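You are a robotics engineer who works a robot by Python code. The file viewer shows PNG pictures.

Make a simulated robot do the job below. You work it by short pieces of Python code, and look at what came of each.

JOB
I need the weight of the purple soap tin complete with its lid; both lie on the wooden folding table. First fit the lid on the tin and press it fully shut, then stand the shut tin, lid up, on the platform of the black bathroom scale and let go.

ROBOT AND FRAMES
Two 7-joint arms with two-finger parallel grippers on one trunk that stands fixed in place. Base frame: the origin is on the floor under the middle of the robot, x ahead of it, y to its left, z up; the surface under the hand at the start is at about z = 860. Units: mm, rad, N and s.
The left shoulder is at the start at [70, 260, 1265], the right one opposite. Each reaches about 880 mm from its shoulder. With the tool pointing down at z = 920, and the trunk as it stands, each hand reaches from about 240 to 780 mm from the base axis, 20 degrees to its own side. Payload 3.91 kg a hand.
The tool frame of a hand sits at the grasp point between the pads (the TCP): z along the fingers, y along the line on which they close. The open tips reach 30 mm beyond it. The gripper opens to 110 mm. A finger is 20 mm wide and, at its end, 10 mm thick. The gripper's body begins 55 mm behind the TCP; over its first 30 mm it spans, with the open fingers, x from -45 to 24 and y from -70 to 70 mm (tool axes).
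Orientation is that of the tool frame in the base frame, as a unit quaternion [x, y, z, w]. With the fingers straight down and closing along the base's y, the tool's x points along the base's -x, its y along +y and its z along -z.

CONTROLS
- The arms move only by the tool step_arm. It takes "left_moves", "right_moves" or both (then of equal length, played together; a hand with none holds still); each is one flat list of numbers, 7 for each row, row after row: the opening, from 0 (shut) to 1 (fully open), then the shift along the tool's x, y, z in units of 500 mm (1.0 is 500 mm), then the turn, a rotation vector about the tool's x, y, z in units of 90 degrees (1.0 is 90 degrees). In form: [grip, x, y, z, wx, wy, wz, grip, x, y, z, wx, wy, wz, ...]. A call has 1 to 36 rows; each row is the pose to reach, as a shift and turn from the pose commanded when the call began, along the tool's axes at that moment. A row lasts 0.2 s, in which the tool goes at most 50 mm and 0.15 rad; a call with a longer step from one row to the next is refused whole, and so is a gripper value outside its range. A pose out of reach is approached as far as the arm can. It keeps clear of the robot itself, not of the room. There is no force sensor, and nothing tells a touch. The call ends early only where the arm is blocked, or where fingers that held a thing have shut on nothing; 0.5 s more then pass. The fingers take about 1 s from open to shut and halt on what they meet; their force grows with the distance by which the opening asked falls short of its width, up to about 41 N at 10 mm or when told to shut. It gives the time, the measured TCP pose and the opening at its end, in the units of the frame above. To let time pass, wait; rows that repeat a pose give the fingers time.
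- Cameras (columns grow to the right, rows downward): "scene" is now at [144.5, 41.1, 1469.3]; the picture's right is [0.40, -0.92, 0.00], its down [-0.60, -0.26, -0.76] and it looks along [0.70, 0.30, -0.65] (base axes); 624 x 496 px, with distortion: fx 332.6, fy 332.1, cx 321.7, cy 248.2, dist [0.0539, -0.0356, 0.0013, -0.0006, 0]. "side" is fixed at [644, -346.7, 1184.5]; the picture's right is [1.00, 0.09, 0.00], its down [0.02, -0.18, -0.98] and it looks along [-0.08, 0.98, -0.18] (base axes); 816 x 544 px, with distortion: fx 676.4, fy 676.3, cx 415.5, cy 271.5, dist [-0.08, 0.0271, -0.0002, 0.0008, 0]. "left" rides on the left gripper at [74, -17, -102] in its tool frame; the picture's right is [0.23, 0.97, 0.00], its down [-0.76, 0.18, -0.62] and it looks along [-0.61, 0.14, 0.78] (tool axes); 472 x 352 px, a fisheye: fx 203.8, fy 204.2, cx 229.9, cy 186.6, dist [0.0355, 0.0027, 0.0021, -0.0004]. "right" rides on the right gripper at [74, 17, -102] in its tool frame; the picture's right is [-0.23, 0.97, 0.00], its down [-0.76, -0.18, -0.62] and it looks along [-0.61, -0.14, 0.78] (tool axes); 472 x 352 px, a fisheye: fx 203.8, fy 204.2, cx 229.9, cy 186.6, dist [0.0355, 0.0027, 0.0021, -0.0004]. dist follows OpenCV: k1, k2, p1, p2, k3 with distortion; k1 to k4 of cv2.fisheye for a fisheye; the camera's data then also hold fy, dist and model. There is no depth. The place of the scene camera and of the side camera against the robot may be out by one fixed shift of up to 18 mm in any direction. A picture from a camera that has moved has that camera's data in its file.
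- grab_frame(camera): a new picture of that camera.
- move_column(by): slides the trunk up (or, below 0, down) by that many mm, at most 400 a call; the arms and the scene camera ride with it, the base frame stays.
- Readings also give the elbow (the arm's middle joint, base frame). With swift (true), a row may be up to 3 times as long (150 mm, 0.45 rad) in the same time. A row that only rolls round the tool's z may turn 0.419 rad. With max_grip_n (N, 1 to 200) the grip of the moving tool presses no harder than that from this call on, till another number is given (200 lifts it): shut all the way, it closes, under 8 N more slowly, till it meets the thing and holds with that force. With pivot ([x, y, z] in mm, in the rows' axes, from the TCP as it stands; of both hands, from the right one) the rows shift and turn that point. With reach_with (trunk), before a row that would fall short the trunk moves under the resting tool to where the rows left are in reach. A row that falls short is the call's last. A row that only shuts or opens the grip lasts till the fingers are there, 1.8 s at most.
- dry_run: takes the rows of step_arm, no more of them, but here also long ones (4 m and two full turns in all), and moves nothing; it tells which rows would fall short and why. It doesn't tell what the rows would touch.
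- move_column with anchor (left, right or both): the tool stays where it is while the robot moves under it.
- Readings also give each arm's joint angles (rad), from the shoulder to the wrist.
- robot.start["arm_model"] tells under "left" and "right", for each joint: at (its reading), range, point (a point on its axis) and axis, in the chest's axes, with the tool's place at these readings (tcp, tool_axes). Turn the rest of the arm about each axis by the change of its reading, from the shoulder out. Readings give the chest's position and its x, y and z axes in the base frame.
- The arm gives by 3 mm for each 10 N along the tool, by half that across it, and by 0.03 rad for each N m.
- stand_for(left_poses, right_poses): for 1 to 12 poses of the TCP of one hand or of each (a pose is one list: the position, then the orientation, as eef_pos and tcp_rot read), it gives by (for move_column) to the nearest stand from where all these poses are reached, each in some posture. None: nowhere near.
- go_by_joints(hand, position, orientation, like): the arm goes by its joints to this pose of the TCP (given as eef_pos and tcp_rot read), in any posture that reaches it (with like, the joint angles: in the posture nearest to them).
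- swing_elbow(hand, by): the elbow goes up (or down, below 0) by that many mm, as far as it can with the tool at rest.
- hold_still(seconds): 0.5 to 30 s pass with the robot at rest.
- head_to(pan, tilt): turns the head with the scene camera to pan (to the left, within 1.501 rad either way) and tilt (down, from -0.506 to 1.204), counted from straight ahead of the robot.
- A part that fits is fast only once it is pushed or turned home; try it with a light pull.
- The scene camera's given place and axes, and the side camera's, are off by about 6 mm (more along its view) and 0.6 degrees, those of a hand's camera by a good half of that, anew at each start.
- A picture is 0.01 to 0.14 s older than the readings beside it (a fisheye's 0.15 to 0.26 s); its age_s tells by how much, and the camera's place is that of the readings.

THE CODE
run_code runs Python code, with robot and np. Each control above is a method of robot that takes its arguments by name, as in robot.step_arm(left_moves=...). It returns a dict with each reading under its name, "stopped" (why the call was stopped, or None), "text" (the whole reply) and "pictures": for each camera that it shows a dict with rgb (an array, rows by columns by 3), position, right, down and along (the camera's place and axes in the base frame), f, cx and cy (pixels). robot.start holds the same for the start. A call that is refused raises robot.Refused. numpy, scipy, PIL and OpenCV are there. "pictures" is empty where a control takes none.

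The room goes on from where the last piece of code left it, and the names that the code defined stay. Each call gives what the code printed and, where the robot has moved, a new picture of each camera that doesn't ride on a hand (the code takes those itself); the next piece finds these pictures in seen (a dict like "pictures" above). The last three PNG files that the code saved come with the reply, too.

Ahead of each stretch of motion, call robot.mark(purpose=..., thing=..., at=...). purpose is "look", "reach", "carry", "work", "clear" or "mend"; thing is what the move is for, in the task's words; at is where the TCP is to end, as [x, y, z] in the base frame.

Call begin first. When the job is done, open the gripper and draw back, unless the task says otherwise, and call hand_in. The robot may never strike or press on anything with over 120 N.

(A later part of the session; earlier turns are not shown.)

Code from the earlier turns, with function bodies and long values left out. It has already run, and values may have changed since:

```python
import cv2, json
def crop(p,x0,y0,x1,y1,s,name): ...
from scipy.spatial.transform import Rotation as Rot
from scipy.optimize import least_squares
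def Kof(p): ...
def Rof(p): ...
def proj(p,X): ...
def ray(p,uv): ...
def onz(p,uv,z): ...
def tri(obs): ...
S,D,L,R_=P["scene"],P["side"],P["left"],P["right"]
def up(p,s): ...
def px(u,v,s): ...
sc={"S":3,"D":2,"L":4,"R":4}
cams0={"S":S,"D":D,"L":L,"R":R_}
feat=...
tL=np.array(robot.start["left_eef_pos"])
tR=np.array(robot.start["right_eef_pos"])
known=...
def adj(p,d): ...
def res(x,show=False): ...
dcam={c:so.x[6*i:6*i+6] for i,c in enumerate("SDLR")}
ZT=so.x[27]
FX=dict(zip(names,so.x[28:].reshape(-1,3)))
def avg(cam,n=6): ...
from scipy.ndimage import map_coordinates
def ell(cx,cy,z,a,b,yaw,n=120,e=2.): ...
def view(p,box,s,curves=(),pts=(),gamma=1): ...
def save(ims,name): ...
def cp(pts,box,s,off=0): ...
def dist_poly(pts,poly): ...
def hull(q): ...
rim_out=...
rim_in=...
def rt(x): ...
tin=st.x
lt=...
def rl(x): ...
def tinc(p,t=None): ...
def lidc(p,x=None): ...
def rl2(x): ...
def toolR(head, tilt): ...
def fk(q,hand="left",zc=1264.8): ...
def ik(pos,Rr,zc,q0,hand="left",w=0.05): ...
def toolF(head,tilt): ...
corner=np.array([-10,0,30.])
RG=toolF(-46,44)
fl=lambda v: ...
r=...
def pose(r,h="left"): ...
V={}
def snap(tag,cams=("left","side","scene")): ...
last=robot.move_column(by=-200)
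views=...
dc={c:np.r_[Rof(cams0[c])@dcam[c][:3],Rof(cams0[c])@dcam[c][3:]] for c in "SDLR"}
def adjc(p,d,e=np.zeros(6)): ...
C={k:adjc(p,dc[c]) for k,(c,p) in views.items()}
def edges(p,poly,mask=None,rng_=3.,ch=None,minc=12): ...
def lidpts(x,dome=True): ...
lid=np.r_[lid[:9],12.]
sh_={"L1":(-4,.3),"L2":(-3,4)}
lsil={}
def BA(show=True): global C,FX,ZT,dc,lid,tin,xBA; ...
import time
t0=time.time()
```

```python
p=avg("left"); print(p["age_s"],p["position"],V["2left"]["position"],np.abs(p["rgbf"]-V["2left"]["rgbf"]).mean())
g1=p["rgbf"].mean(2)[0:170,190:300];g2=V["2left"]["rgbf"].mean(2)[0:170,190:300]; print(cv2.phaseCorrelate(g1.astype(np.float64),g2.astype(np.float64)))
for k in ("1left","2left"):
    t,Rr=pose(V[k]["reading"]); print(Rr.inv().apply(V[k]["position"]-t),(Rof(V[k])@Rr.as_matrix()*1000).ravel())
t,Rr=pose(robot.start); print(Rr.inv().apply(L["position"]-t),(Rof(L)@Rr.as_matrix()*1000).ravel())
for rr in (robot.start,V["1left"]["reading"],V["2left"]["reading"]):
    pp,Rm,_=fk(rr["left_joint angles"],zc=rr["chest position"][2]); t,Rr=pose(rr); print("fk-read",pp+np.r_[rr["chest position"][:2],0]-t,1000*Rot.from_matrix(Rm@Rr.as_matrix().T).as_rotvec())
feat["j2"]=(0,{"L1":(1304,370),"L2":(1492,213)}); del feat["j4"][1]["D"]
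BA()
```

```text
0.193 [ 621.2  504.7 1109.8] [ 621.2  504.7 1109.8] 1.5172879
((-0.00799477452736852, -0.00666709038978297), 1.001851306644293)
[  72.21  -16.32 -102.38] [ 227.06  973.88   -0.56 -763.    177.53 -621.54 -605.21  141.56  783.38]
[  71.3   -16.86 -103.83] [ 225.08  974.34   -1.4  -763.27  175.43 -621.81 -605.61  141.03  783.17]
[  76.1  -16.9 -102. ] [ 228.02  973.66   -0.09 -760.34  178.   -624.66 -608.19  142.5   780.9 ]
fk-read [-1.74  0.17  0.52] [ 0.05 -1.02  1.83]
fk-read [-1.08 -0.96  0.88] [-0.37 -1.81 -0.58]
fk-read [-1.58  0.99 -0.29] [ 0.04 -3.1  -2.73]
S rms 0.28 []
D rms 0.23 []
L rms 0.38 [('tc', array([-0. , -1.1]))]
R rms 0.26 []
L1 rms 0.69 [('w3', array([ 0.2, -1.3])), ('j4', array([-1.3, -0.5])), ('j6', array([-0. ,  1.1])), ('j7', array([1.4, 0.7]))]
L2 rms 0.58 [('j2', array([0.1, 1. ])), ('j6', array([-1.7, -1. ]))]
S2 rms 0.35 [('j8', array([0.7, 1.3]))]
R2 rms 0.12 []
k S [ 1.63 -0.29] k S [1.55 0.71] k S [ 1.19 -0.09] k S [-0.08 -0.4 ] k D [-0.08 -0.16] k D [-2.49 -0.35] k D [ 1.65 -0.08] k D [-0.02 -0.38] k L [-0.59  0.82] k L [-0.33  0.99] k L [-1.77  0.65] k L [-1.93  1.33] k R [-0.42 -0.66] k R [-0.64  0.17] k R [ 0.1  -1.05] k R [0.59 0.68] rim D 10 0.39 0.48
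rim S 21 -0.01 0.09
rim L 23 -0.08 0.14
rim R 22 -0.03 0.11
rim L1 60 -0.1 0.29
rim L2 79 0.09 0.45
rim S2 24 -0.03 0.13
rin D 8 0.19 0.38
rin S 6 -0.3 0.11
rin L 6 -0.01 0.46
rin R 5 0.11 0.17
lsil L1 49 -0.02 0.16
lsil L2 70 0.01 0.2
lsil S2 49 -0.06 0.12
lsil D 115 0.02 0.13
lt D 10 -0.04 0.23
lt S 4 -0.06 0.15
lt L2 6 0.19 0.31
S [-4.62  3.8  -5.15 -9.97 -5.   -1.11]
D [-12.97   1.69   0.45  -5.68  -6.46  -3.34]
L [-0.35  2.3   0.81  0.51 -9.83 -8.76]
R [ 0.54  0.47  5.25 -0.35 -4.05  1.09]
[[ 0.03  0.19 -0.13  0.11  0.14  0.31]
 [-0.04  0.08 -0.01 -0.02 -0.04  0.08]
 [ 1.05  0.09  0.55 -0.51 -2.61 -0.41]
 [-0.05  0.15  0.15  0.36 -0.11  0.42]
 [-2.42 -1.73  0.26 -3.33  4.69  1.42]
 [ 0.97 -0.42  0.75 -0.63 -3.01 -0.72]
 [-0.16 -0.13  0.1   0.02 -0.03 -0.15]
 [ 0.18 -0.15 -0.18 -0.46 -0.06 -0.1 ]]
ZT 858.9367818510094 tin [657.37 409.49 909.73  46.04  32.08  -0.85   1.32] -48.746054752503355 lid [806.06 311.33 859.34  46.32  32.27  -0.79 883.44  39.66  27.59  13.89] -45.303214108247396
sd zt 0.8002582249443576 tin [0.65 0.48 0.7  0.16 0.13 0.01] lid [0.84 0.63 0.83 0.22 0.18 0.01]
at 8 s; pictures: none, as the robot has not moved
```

```python
def adji(p,k):
    q=dict(p); q["f"]=p["f"]*(1+k[0]); q["fy"]=p["fy"]*(1+k[0]); q["cx"]=p["cx"]+k[1]; q["cy"]=p["cy"]+k[2]; return q
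ki={c:np.zeros(3) for c in "SDLR"}
def BA(show=True):
    global C,tin,lid,ZT,FX,dc,ki,EV
    vn=list(views); names=list(feat)
    X0=np.array([tri([(C[c],px(*uv,sc[c])) for c,uv in feat[n][1].items()])[0] for n in names])
    nv=len(vn); esig=np.array([[1.]*3+[.003]*3 if k[0] in "LR" else [.4]*3+[.001]*3 for k in vn])
    def unpack(x):
        kk={c:x[-12:].reshape(4,3)[i] for i,c in enumerate("SDLR")}; x=x[:-12]
        d={c:x[6*i:6*i+6] for i,c in enumerate("SDLR")}; e=x[28:28+6*nv].reshape(nv,6); o=28+6*nv
        cs={k:adji(adjc(views[k][1],d[views[k][0]],e[i]),kk[views[k][0]]) for i,k in enumerate(vn)}
        return d,x[24:27],x[27],e,cs,x[o:o+7],x[o+7:o+17],x[o+17:].reshape(-1,3),kk
    def f(x,show=False):
        d,sh,zt,e,cs,t,l,X,kk=unpack(x); r=[]
        for k in vn:
            idx=[i for i,n in enumerate(names) if k in feat[n][1]]
            if idx:
                er=proj(cs[k],X[idx])-np.array([px(*feat[names[i]][1][k],sc[k]) for i in idx]); r.append(er.ravel()/.35)
                if show: print(k,"rms",er.std().round(2),[(names[i],a.round(1)) for i,a in zip(idx,er) if np.abs(a).max()>.9])
        r.append([(X[i,2]-zt-feat[n][0])/(.3 if feat[n][0]==0 else 1) for i,n in enumerate(names) if feat[n][0] is not None])
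        for c,Xk,uv in known:
            if c[0] in "LR": continue
            er=proj(cs[c],Xk)[0]-px(*uv,sc[c]); r.append(er/1.2)
            if show: print("k",c,er,end=" ")
        for c in "LR":
            er=proj(adji(adjc(toolcam[c],d[c]),kk[c]),tips[c][0])-tips[c][1]; r.append(er/.8)
            if show: print("tips",c,er.ravel())
        def add(nm,k,er,sig):
            w=min(1,np.sqrt(20/len(er))); r.append(er/sig*w)
            if show: print(nm,k,len(er),er.mean().round(2),er.std().round(2),end=" | ")
        for k in rim_out: add("rim",k,dist_poly(rim_out[k],proj(cs[k],ell(*t[:6]))),.3)
        for k in rim_in: add("rin",k,dist_poly(rim_in[k],proj(cs[k],ell(t[0],t[1],t[2],t[3]-t[6],t[4]-t[6],t[5]))),.4)
        LP=lidpts(l)
        for k in lsil: add("lsil",k,dist_poly(lsil[k],hull(proj(cs[k],LP))),.3)
        for k in lt: add("lt",k,dist_poly(lt[k],proj(cs[k],ell(l[0],l[1],l[6],l[7],l[8],l[5]))),.5)
        r+=[(Rof(cams0["S"]).T@d["S"][:3]-sh)/5,(Rof(cams0["D"]).T@d["D"][:3]-sh)/5,sh/10,d["L"][:3]/2.5,d["R"][:3]/2.5,d["S"][3:]/.008,d["D"][3:]/.008,d["L"][3:]/.005,d["R"][3:]/.005,[(zt-860)/4],(e/esig).ravel()]
        r+=[kk[c]/[.004,1,1] for c in kk]
        return np.concatenate([np.ravel(a) for a in r])
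    x0=np.r_[np.concatenate([dc[c] for c in "SDLR"]),np.zeros(3),ZT,np.zeros(6*nv),tin,lid,X0.ravel(),np.concatenate([ki[c] for c in "SDLR"])]
    s=least_squares(f,x0,x_scale="jac",loss="soft_l1",f_scale=2,max_nfev=14)
    if show: f(s.x,True); print()
    dc,sh,ZT,e,C,tin,lid,X,ki=unpack(s.x); FX=dict(zip(names,X)); EV=dict(zip(vn,e))
    for c in dc: print(c,dc[c]*[1,1,1,1e3,1e3,1e3],ki[c]*[1e3,1,1])
    for k in vn: print(k,EV[k]*[1,1,1,1e3,1e3,1e3])
    print("ZT",ZT,"tin",tin,np.degrees(tin[5]),"lid",lid,np.degrees(lid[5]))
    cov=np.linalg.inv(s.jac.T@s.jac); sd=np.sqrt(np.diag(cov)); o=28+6*nv; print("sd zt",sd[27],"tin",sd[o:o+6],"lid",sd[o+7:o+13])
toolcam={}
for c,p,sy in (("L",L,1),("R",R_,-1)):
    q=dict(p); q["position"]=np.array([74,-17*sy,-102.]); q["right"]=np.array([.2265*sy,.974,0]); q["down"]=np.array([-.7622,.177*sy,-.6226]); q["along"]=np.array([-.6064,.1412*sy,.7825]); toolcam[c]=q
tips={c:(np.array([(X-t)*[-1,1,-1] for cc,X,uv in known if cc==c]),np.array([px(*uv,4) for cc,X,uv in known if cc==c])) for c,t in (("L",tL),("R",tR))}
BA()
save([view(C["L2"],(200,0,300,175),8,tinc(C["L2"])[:1]+lidc(C["L2"]),[rim_out["L2"],lsil["L2"]],gamma=.5),view(C["D"],(455,360,545,440),10,tinc(C["D"])[:1],gamma=.6)],"a.png")
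```

```text
S rms 0.3 []
D rms 0.21 []
L rms 0.34 []
R rms 0.25 []
L1 rms 0.48 [('j4', array([-0.9, -0.4])), ('j7', array([1. , 0.4]))]
L2 rms 0.33 []
S2 rms 0.33 [('j8', array([0.8, 1.1]))]
R2 rms 0.08 []
k S [ 1.82 -0.25] k S [1.77 0.76] k S [ 1.28 -0.1 ] k S [-0.05 -0.42] k D [-0.24 -0.25] k D [-2.55 -0.46] k D [ 1.68 -0.22] k D [ 0.02 -0.52] tips L [-0.4  -0.28 -0.23  0.12 -0.97 -0.21 -1.16  0.65]
tips R [-0.32 -0.51 -0.52  0.24  0.54 -0.78  1.03  0.89]
rim D 10 0.36 0.46 | rim S 21 0.01 0.09 | rim L 23 -0.06 0.14 | rim R 22 -0.02 0.1 | rim L1 60 -0.11 0.22 | rim L2 79 0.06 0.43 | rim S2 24 -0.03 0.12 | rin D 8 0.22 0.36 | rin S 6 -0.3 0.13 | rin L 6 -0.0 0.42 | rin R 5 0.11 0.19 | lsil L1 49 0.0 0.13 | lsil L2 70 0.01 0.18 | lsil S2 49 -0.04 0.1 | lsil D 115 0.01 0.13 | lt D 10 -0.07 0.23 | lt S 4 -0.12 0.12 | lt L2 6 0.13 0.28 | 
S [ -4.77   3.8   -5.42 -10.01  -5.13  -0.96] [-0.25 -0.03 -0.04]
D [-13.     1.69   0.76  -5.71  -6.5   -3.39] [ 0.44  0.05 -0.04]
L [-0.38  1.89  0.5  -0.03 -9.29 -9.61] [ 0.09 -0.12 -0.08]
R [ 0.89  0.27  5.45 -0.35 -3.42  0.83] [ 0.1  -0.06  0.01]
S [ 0.15  0.17 -0.09  0.09  0.11  0.42]
D [-0.03  0.04 -0.01 -0.03 -0.04  0.06]
L [ 1.08  0.25  0.53 -0.65 -2.52 -1.51]
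R [-0.18 -0.14  0.26  0.14 -0.23  0.11]
L1 [-2.76 -1.48  0.18 -4.27  6.04  7.08]
L2 [ 1.08 -0.35  0.71  1.1  -2.83 -2.13]
S2 [-0.19 -0.08  0.11  0.    0.04 -0.15]
R2 [ 0.17 -0.09 -0.28 -0.96  0.26 -0.27]
ZT 859.0388484576301 tin [657.26 409.58 909.71  46.03  32.14  -0.85   1.4 ] -48.799016801513396 lid [805.86 311.68 859.24  46.27  32.23  -0.79 883.31  39.65  27.54  14.01] -45.12487835648197
sd zt 0.8736506142199115 tin [0.78 0.7  0.77 0.17 0.14 0.01] lid [1.05 0.84 0.92 0.23 0.19 0.01]
at 8 s; pictures: a.png
```

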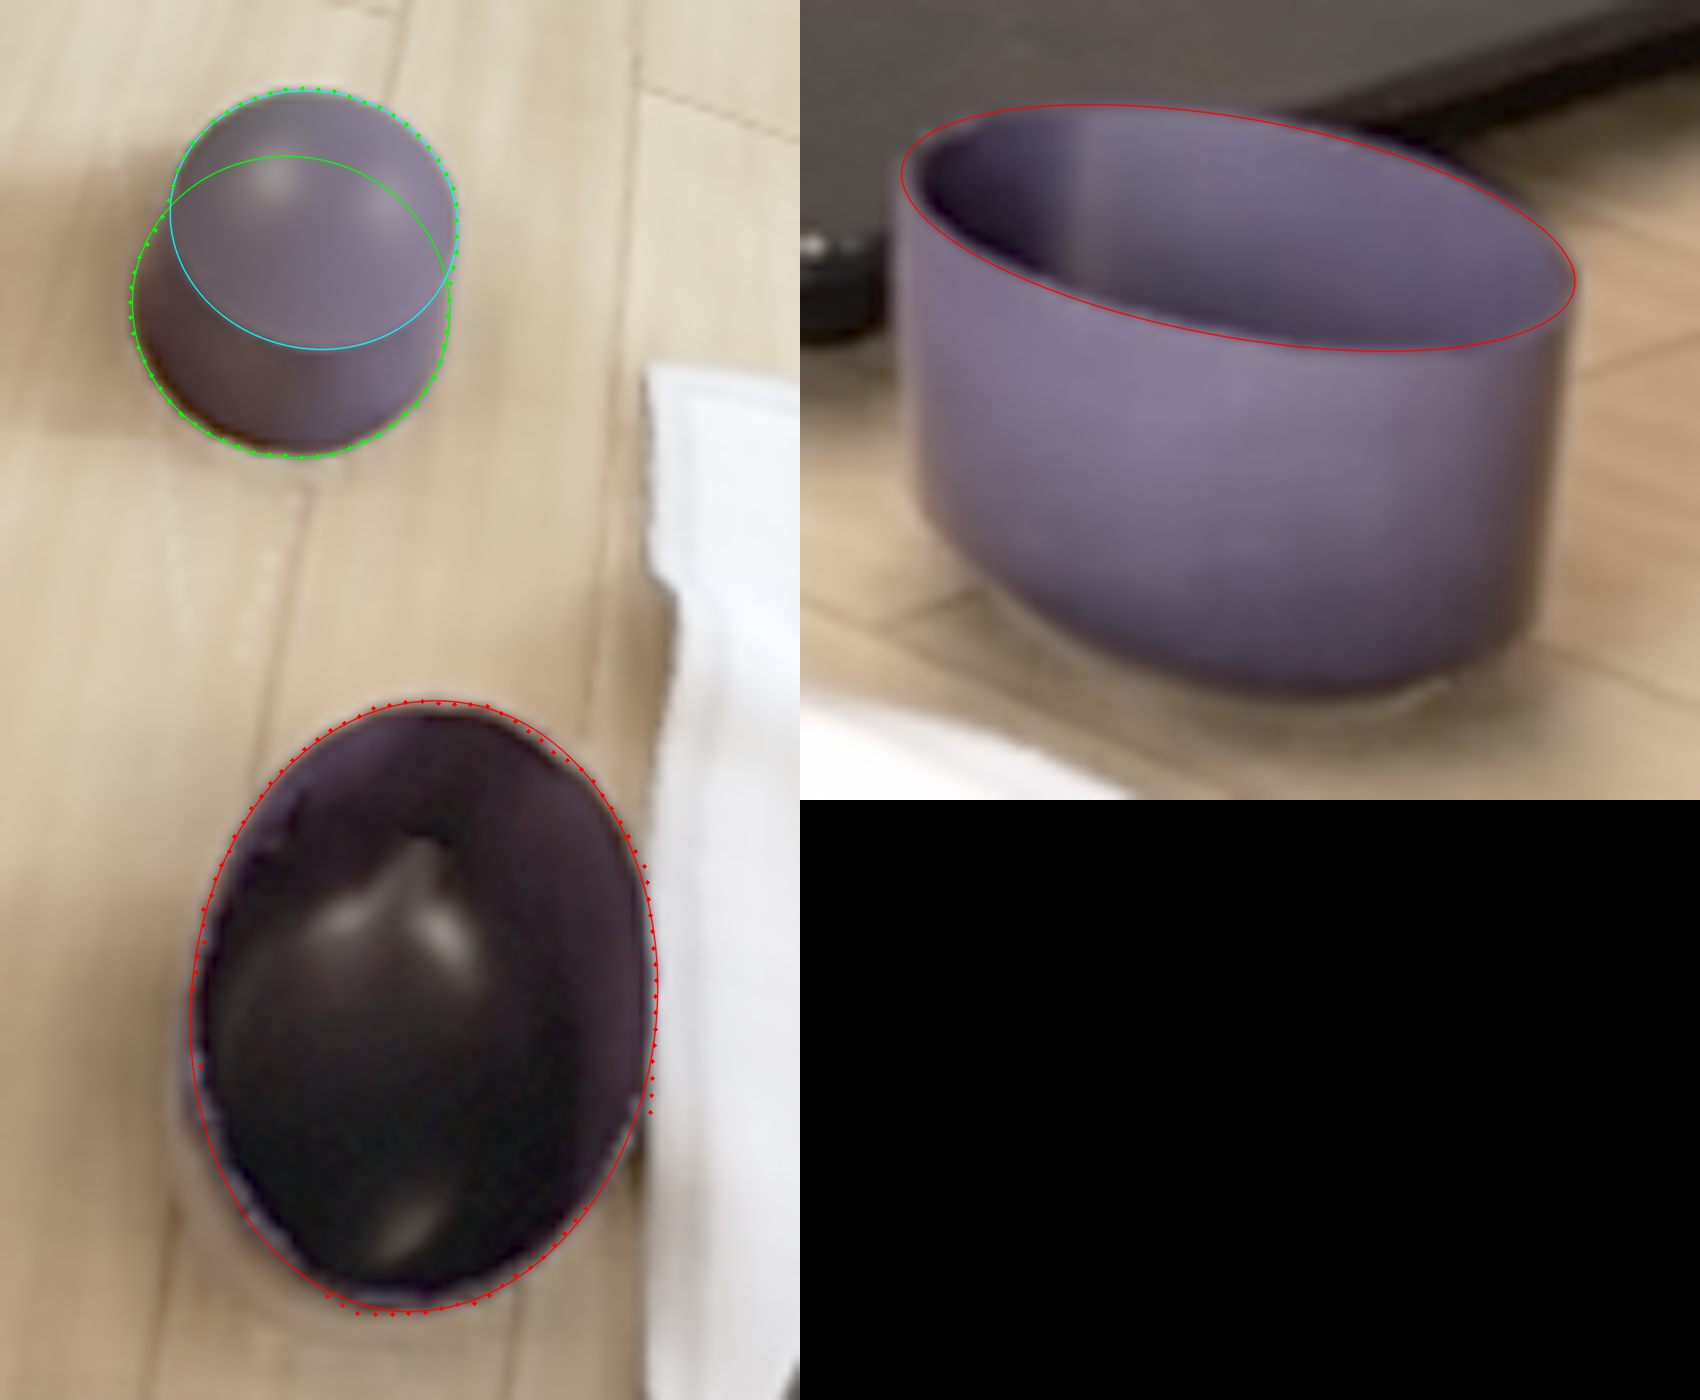

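```python
cmdP=np.array([622,478,985.]); cmdR=RG
def rows_for(poses,P0=None,R0=None):
    P0=cmdP if P0 is None else P0; R0=cmdR if R0 is None else R0
    out=[]
    for g_,p,Rr in poses:
        out+=[g_]+list(R0.inv().apply(np.array(p)-P0)/500)+list((R0.inv()*Rr).as_rotvec()/(np.pi/2))
    return fl(out)
for t in (25,30,35,38,41,44):
    Rr=toolF(-45.2,t); gg=np.array([805.9,311.7,861.5])-Rr.apply(corner)
    r=robot.dry_run(left_moves=rows_for([(1,(cmdP+gg)/2+[0,0,40],Rr),(1,gg+[0,0,30],Rr),(1,gg,Rr)])); print(t,gg,r["text"])
```

```text
25 [803.35 314.27 892.92] left hand would fall short: row 2, 3 (row 2: joint 3 at its end (1 is at the shoulder); short by 16.0 mm and 0.0 rad; another posture of the arm reaches the last pose; with reach_with the robot looks for a place from which the rows are in reach)
30 [801.43 316.2  892.48] every row is in reach
35 [799.55 318.1  891.81] every row is in reach
38 [798.44 319.21 891.3 ] every row is in reach
41 [797.35 320.31 890.7 ] every row is in reach
44 [796.28 321.38 890.03] every row is in reach
at 8 s; pictures: scene, side
```

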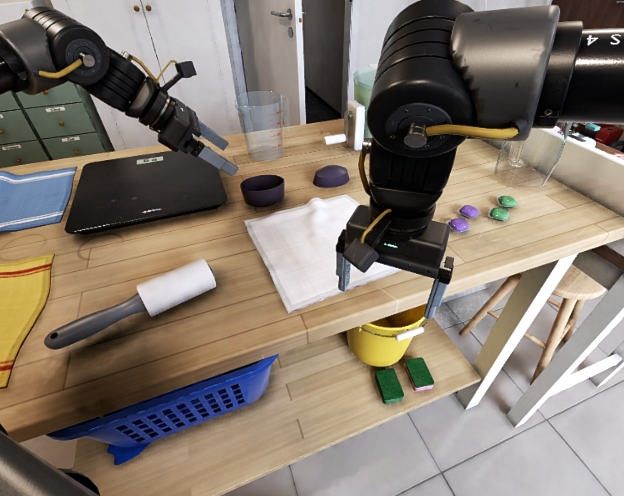

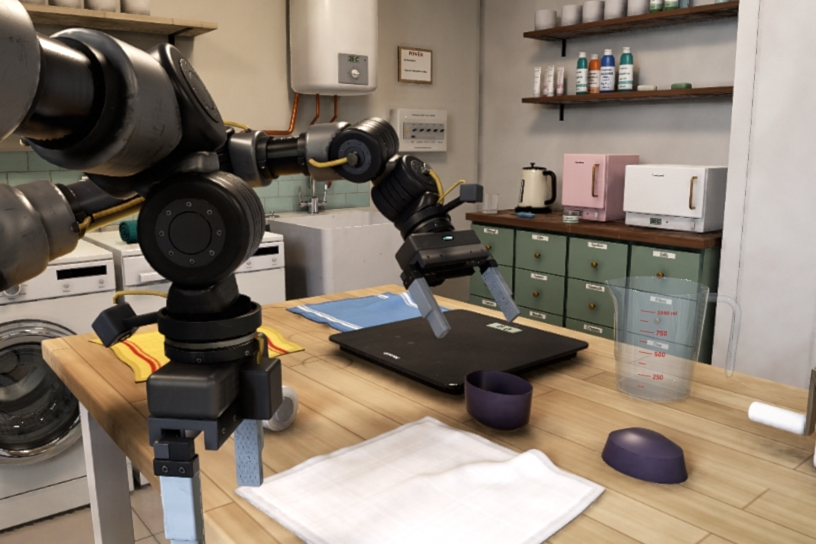

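```python
from math import comb
cmdG=1.0
def bez(ctrl,n,ease=True):
    ctrl=np.array(ctrl,float); k=len(ctrl)-1; u=np.linspace(0,1,400)
    B=sum(comb(k,i)*(u**i*(1-u)**(k-i))[:,None]*ctrl[i] for i in range(k+1))
    d=np.r_[0,np.cumsum(np.linalg.norm(np.diff(B,axis=0),axis=1))]+u*1e-6
    t=np.arange(1,n+1)/n; s=(1-np.cos(np.pi*t))/2 if ease else t
    return np.stack([np.interp(s*d[-1],d,B[:,j]) for j in range(3)],1),s
def path(via,R1,n,g1=None,P0=None,R0=None,g0=None,rs=(0,1),ease=True):
    P0=cmdP if P0 is None else P0; R0=cmdR if R0 is None else R0; g0=cmdG if g0 is None else g0; g1=g0 if g1 is None else g1
    ps,s=bez([P0]+list(via),n,ease); rv=(R0.inv()*R1).as_rotvec()
    return [(g0+(g1-g0)*si,p,R0*Rot.from_rotvec(rv*np.clip((si-rs[0])/(rs[1]-rs[0]),0,1))) for p,si in zip(ps,s)]
def go(poses,**kw):
    global cmdP,cmdR,cmdG,last
    last=robot.step_arm(left_moves=rows_for(poses),**kw)
    cmdG,cmdP,cmdR=poses[-1][0],np.array(poses[-1][1]),poses[-1][2]
    t,Rr=pose(last)
    print("stopped",last["stopped"],"t",last["time"],"pos",t,"err",t-cmdP,"rot err mrad",1000*(Rr*cmdR.inv()).as_rotvec(),"gap",last["left_finger_gap"],"q",last["left_joint angles"],"chest",last["chest position"],"right",last["right_eef_pos"])
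    if last["stopped"]: print(last["text"])
RG=toolF(-45.2,34); hdv=lambda a:np.array([np.cos(np.radians(a)),np.sin(np.radians(a)),0])
G=np.array([805.9,311.7,861.5])-1.5*hdv(-45.2)-RG.apply(corner); print(G)
robot.mark(purpose="reach",thing="lid of the purple soap tin",at=fl(G))
ps=path([G+[-25,25,100],G+[0,0,24]],RG,11,g1=.84)
print(robot.dry_run(left_moves=rows_for(ps))["text"])
go(ps); snap("3")
C3=adji(adjc(V["3left"],dc["L"]),ki["L"])
save([view(C3,(0,0,472,352),4,lidc(C3),gamma=.7)],"a.png")
```

```text
[798.86 318.79 891.96]
every row is in reach
stopped None t 11.2 pos [797.9 319.1 915.7] err [-0.96  0.31 -0.26] rot err mrad [ 0.45 -2.97 -2.85] gap 91.9 q [1.772, 0.321, -2.246, 0.469, -0.703, 0.878, -1.709] chest [-0.9, 1.0, 1065.6] right [448.7, 85.6, 939.5]
at 11 s; pictures: scene, side, a.png
```

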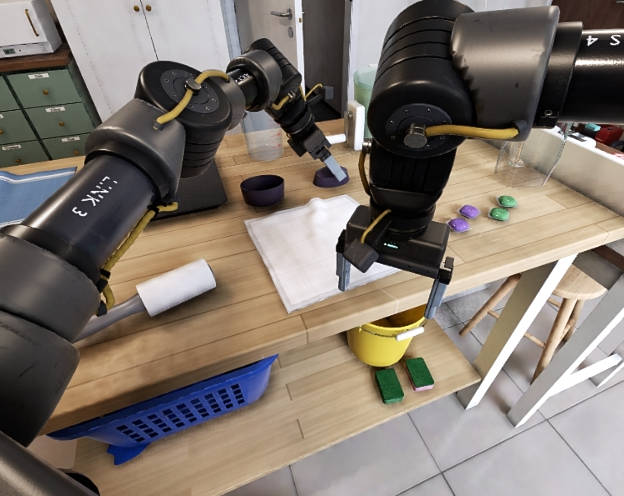

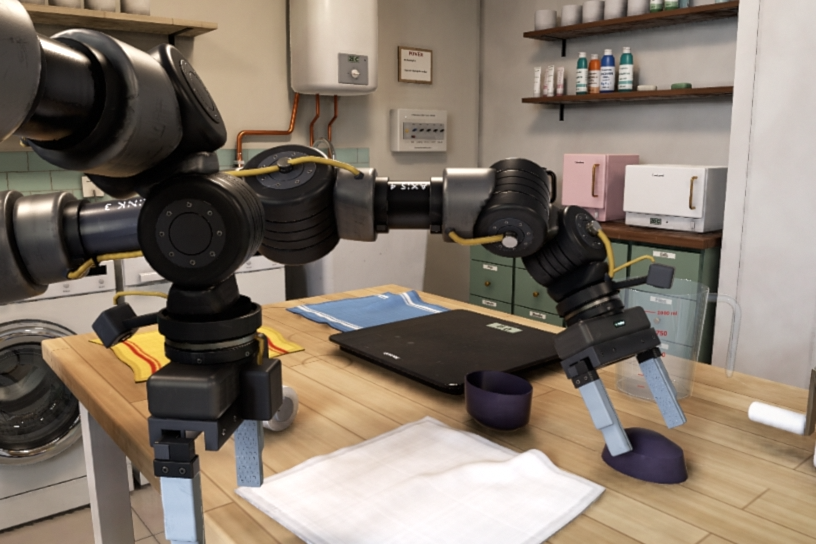

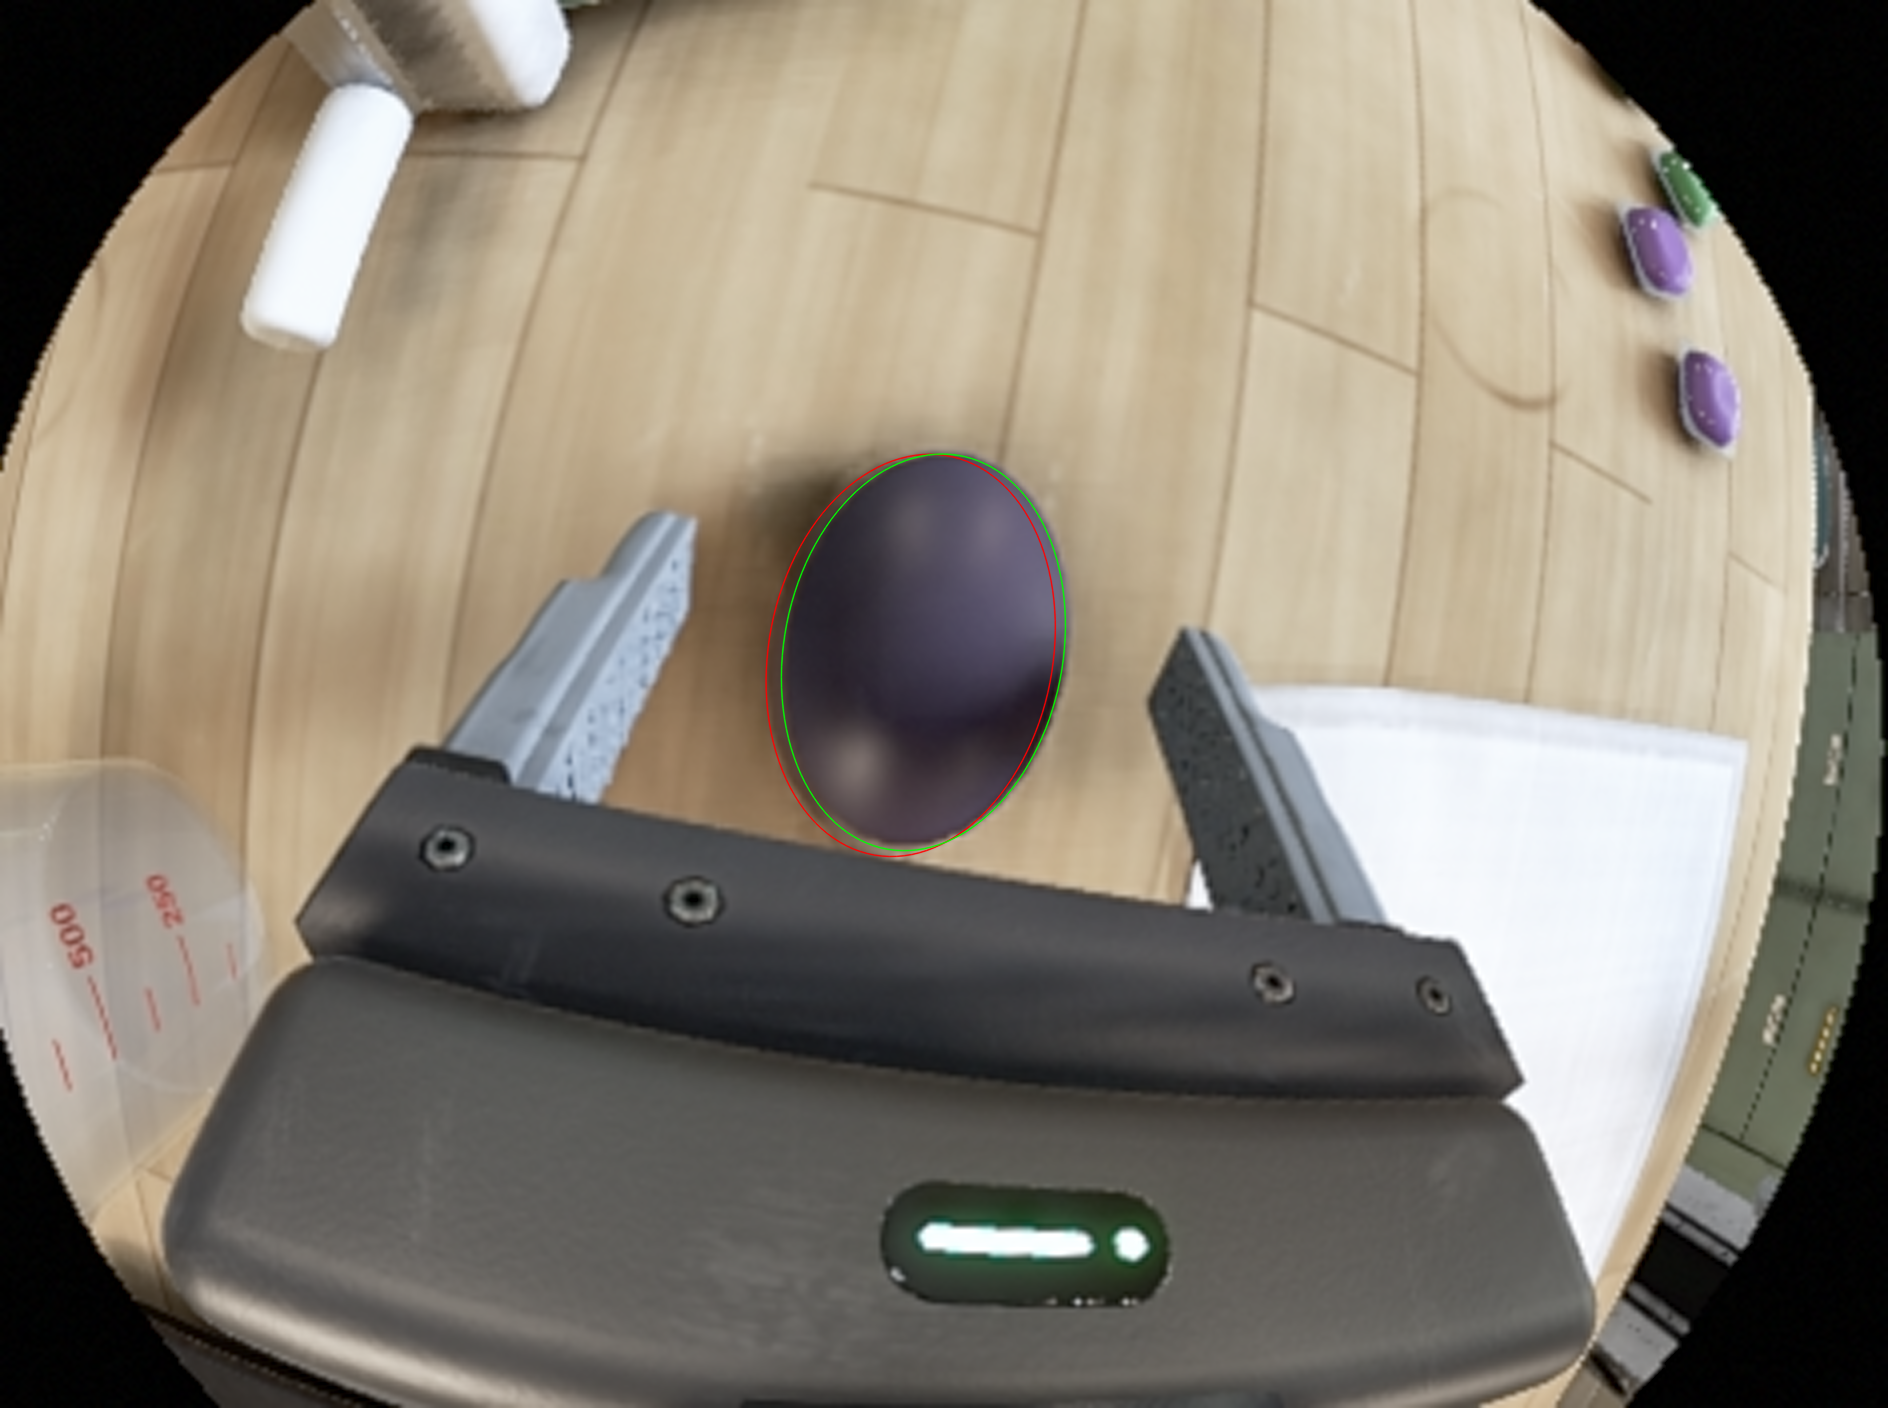

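```python
def fingers(p,t,Rr,gap):
    cs=[]
    for s in (1,-1):
        for y in (gap/2,gap/2+10):
            cs.append(proj(p,t+Rr.apply([[-10,s*y,30],[10,s*y,30],[10,s*y,5],[-10,s*y,5]])))
    return cs
def withimg(c,p): q=dict(c); q["rgb"]=p["rgb"]; q["rgbf"]=p["rgbf"]; return q
views["L3"]=("L",V["3left"]); sc["L3"]=4; C["L3"]=C3
feat["j4"][1]["L3"]=(1253,302); feat["j5"][1]["L3"]=(1419,377); feat["j2"][1]["L3"]=(1729,550)
feat["w3"][1]["L3"]=(1748,742); feat["j9"]=(0,{"L3":(1039,236),"L1":(925,242),"L2":(1000,8)})
feat["j10"]=(0,{"L3":(1551,440),"L2":(1325,121),"L1":(1167,316)})
lsil["L3"]=edges(C3,hull(proj(C3,lidpts(lid)))+[.7,-1.5],minc=8)
BA()
t,Rr=pose(last); D3=withimg(C["D"],V["3side"]); S3=withimg(C["S2"],V["3scene"])
save([view(D3,(590,395,700,495),9,fingers(D3,t,Rr,91.9),gamma=.7),view(S3,(305,145,360,195),16,fingers(S3,t,Rr,91.9),gamma=.7)],"a.png")
save([view(C["L3"],(160,100,300,225),8,lidc(C["L3"]),[lsil["L3"]],gamma=.6)],"b.png")
```

```text
S rms 0.3 []
D rms 0.22 []
L rms 0.36 [('tc', array([-0., -1.]))]
R rms 0.25 []
L1 rms 0.76 [('j2', array([-0. , -1.5])), ('j4', array([-1. , -0.6])), ('j6', array([1.4, 1.3])), ('j7', array([1.2, 0.3])), ('j9', array([-0.2,  1.2]))]
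L2 rms 0.35 []
S2 rms 0.34 [('j8', array([0.8, 1.2]))]
R2 rms 0.08 []
L3 rms 0.19 []
k S [ 1.93 -0.27] k S [1.9  0.76] k S [ 1.3  -0.18] k S [-0.07 -0.54] k D [-0.18 -0.29] k D [-2.5 -0.5] k D [ 1.71 -0.26] k D [ 0.05 -0.56] tips L [-0.25 -0.27 -0.09  0.1  -1.07 -0.22 -1.25  0.61]
tips R [-0.32 -0.49 -0.52  0.27  0.49 -0.77  0.99  0.91]
rim D 10 0.32 0.46 | rim S 21 -0.0 0.09 | rim L 23 -0.05 0.14 | rim R 22 -0.03 0.11 | rim L1 60 -0.1 0.24 | rim L2 79 0.07 0.43 | rim S2 24 -0.03 0.12 | rin D 8 0.24 0.36 | rin S 6 -0.31 0.13 | rin L 6 -0.01 0.44 | rin R 5 0.09 0.2 | lsil L1 49 0.0 0.11 | lsil L2 70 -0.01 0.2 | lsil S2 49 -0.03 0.13 | lsil D 115 0.04 0.29 | lsil L3 122 -0.07 0.58 | lt D 10 -0.11 0.24 | lt S 4 -0.14 0.14 | lt L2 6 0.06 0.33 | 
S [ -4.82   3.81  -5.57 -10.05  -5.19  -0.9 ] [-0.48 -0.03 -0.06]
D [-13.02   1.71   0.8   -5.73  -6.54  -3.27] [ 0.46  0.08 -0.06]
L [-0.46  1.86  0.23 -0.32 -9.11 -9.82] [ 0.   -0.16 -0.13]
R [ 0.89  0.24  5.51 -0.41 -3.26  0.71] [-0.01 -0.07  0.  ]
S [ 0.08  0.17 -0.06  0.09  0.07  0.29]
D [-0.02 -0.01 -0.02 -0.03  0.07  0.04]
L [ 1.04  0.14  0.49 -0.35 -2.04 -1.68]
R [-0.14 -0.08  0.16  0.11 -0.1   0.15]
L1 [-2.51 -1.5   0.43 -3.28  5.09  3.65]
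L2 [ 0.91 -0.23  0.44  0.16 -2.93 -1.5 ]
S2 [-0.12 -0.1   0.05 -0.06  0.06 -0.11]
R2 [ 0.1  -0.15 -0.26 -0.86  0.17 -0.23]
L3 [-0.07  0.42  0.45  1.52  0.44 -0.38]
ZT 858.9129703758518 tin [657.19 409.66 909.62  46.09  32.17  -0.85   1.41] -48.91206570067988 lid [805.81 311.63 859.    45.64  32.41  -0.8  883.27  39.73  27.81  13.84] -45.560178410659354
sd zt 0.7785800649431419 tin [0.62 0.61 0.7  0.16 0.13 0.01] lid [0.78 0.69 0.8  0.18 0.17 0.01]
at 11 s; pictures: a.png, b.png
```

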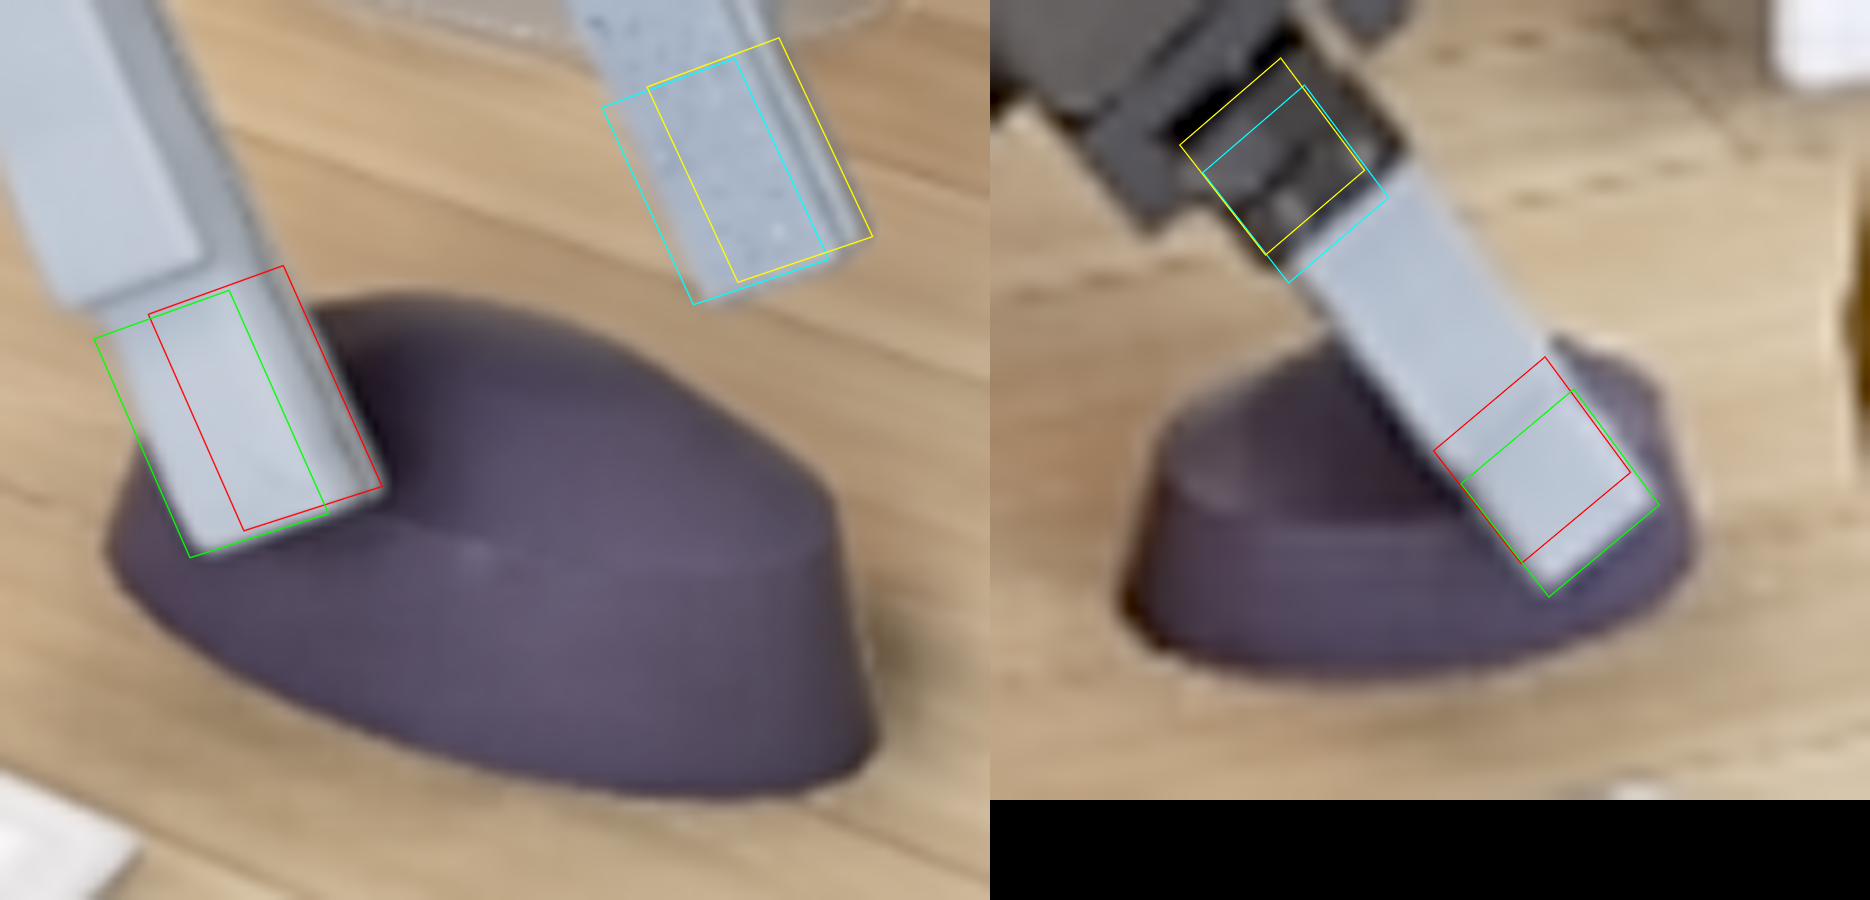

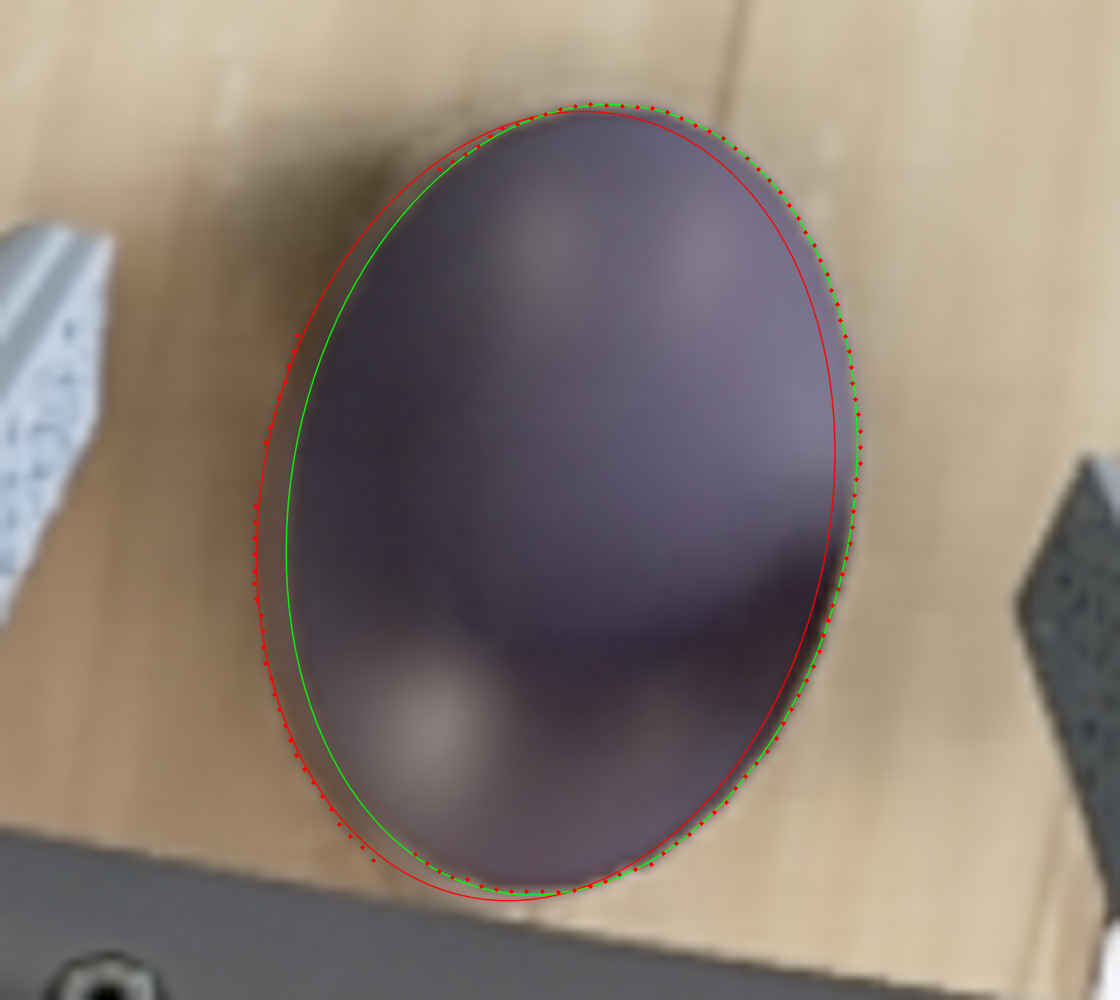

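```python
e=lsil["L3"]; lsil["L3"]=e[~((e[:,1]>204)&(e[:,0]>209)&(e[:,0]<234))]
G=G+[0,0,-.4]
ps=path([G],RG,4,g1=.72)
ps+=[(0.,G,RG)]
go(ps,max_grip_n=30); snap("4")
C4=adji(adjc(V["4left"],dc["L"]),ki["L"])
t,Rr=pose(last); D4=withimg(C["D"],V["4side"]); S4=withimg(C["S2"],V["4scene"])
save([view(D4,(590,395,700,495),9,lidc(D4),gamma=.7),view(C4,(130,70,330,240),5,lidc(C4),gamma=.7)],"a.png")
```

```text
stopped None t 13.8 pos [800.9 319.5 891.8] err [2.04 0.71 0.24] rot err mrad [-1.86 -2.02 -1.62] gap 63.4 q [1.731, 0.328, -2.227, 0.475, -0.679, 0.848, -1.71] chest [-1.0, 1.0, 1065.6] right [448.6, 85.7, 939.5]
at 14 s; pictures: scene, side, a.png
```

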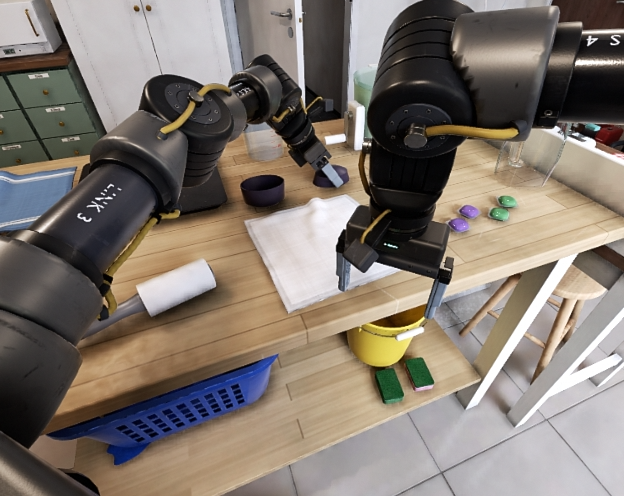

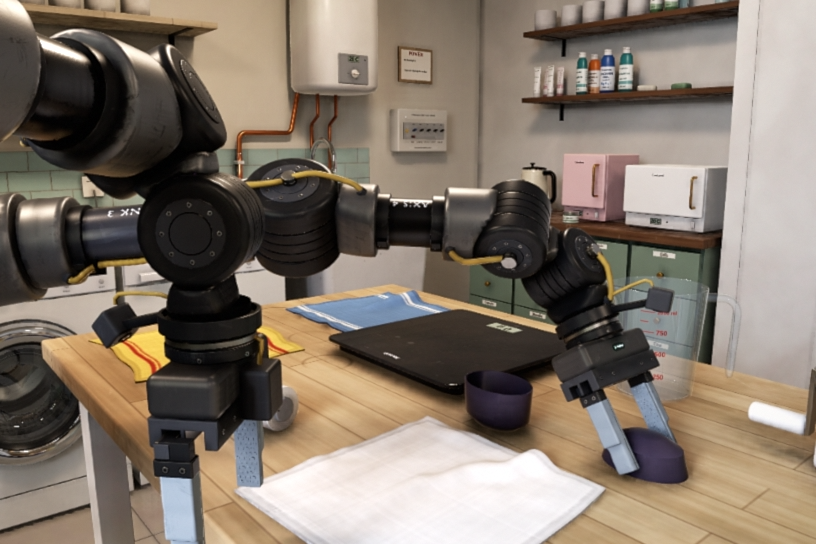

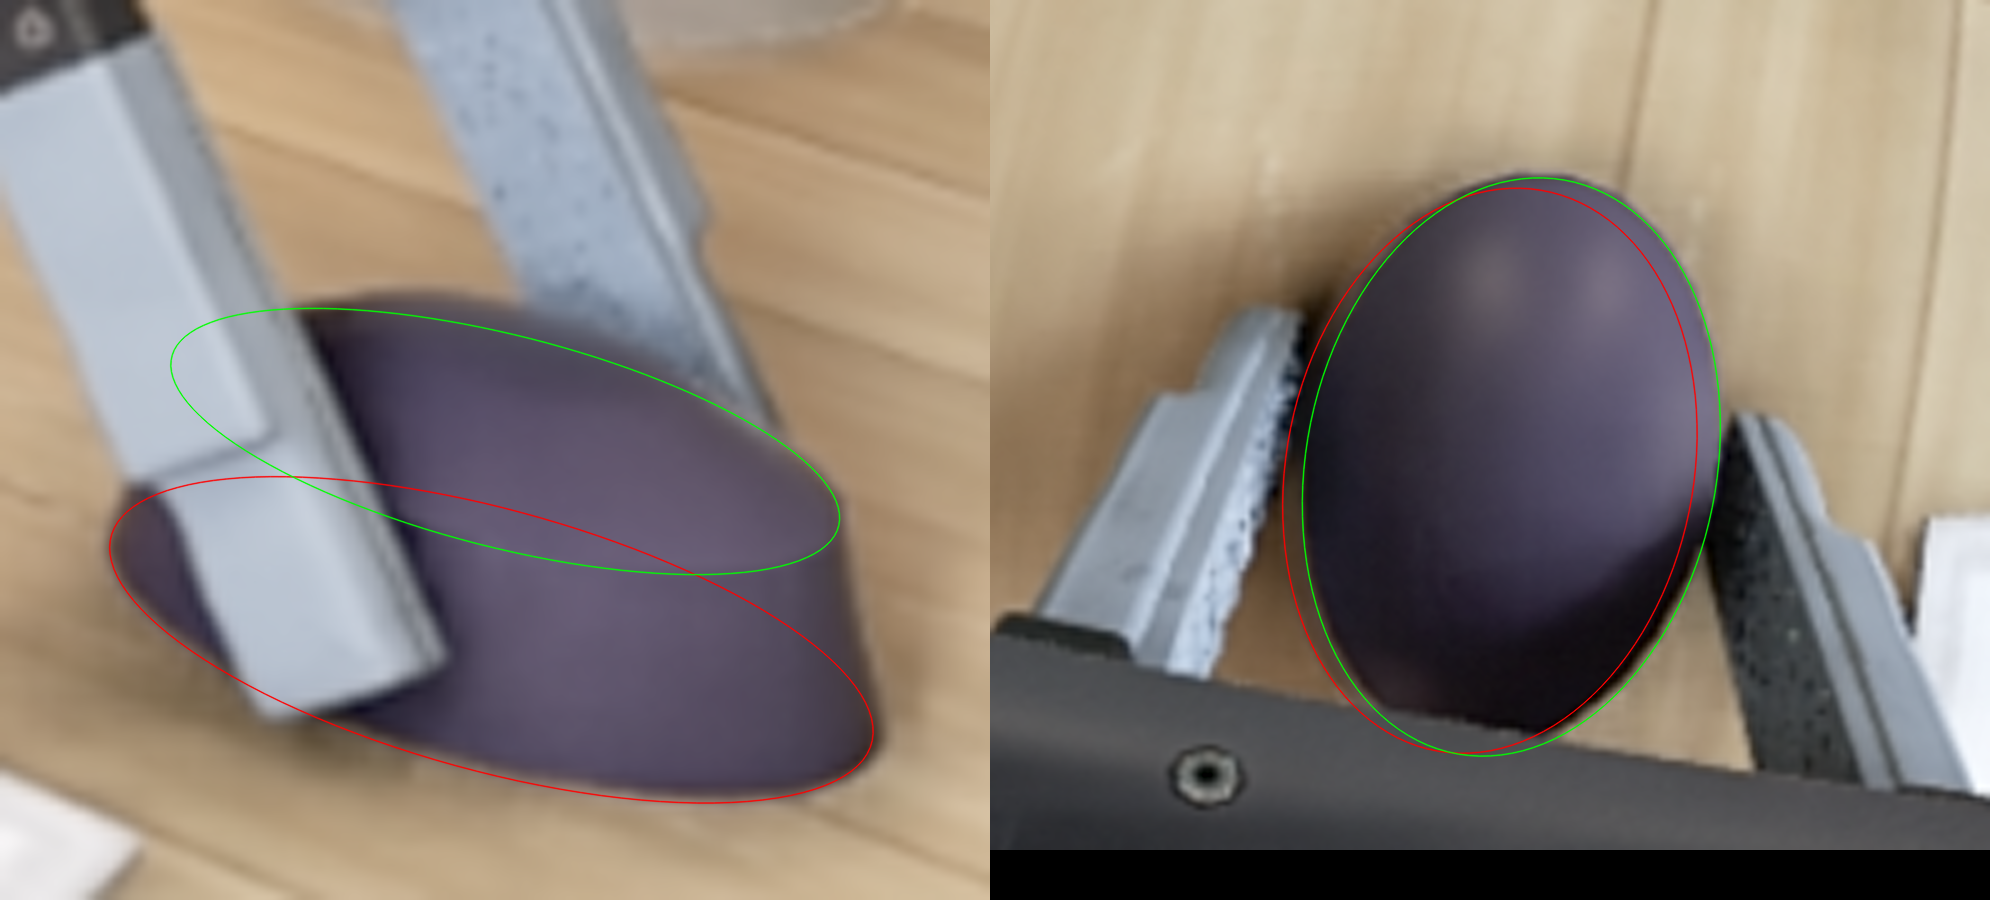

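```python
lid_t=RG.inv().apply(np.array([806.4,312,859.0])-G); print(lid_t)
RT=Rot.from_euler("z",np.radians(-48.9+45.3))*RG
T0=np.array([tin[0],tin[1],tin[2]])-RT.apply(lid_t); print(T0)
robot.mark(purpose="carry",thing="lid of the purple soap tin",at=fl(T0))
ps=path([G+[-5,4,85],T0+[25,-16,60],T0+[0,0,12]],RT,12)
print(np.array([p+Rr.apply(lid_t) for g_,p,Rr in ps]))
print(robot.dry_run(left_moves=rows_for(ps))["text"])
go(ps); snap("5",("left","side","scene","right"))
```

```text
[-9.82 -0.57 32.66]
[650.09 416.91 942.18]
[[806.08 312.23 862.86]
 [804.21 313.51 873.99]
 [798.38 317.42 890.61]
 [786.38 325.37 909.18]
 [768.17 337.36 925.75]
 [745.75 352.08 937.84]
 [721.75 367.78 944.41]
 [698.8  382.75 945.27]
 [679.44 395.33 940.79]
 [665.93 404.07 932.66]
 [659.06 408.47 924.8 ]
 [657.19 409.66 921.62]]
every row is in reach
stopped None t 16.5 pos [650.1 417.7 953.3] err [ 0.01  0.79 -0.88] rot err mrad [-2.96 -0.79 -1.08] gap 63.4 q [2.063, 0.908, -2.098, 1.323, -0.911, 0.545, -1.817] chest [-0.9, 1.2, 1065.6] right [448.7, 85.8, 939.4]
at 17 s; pictures: scene, side
```

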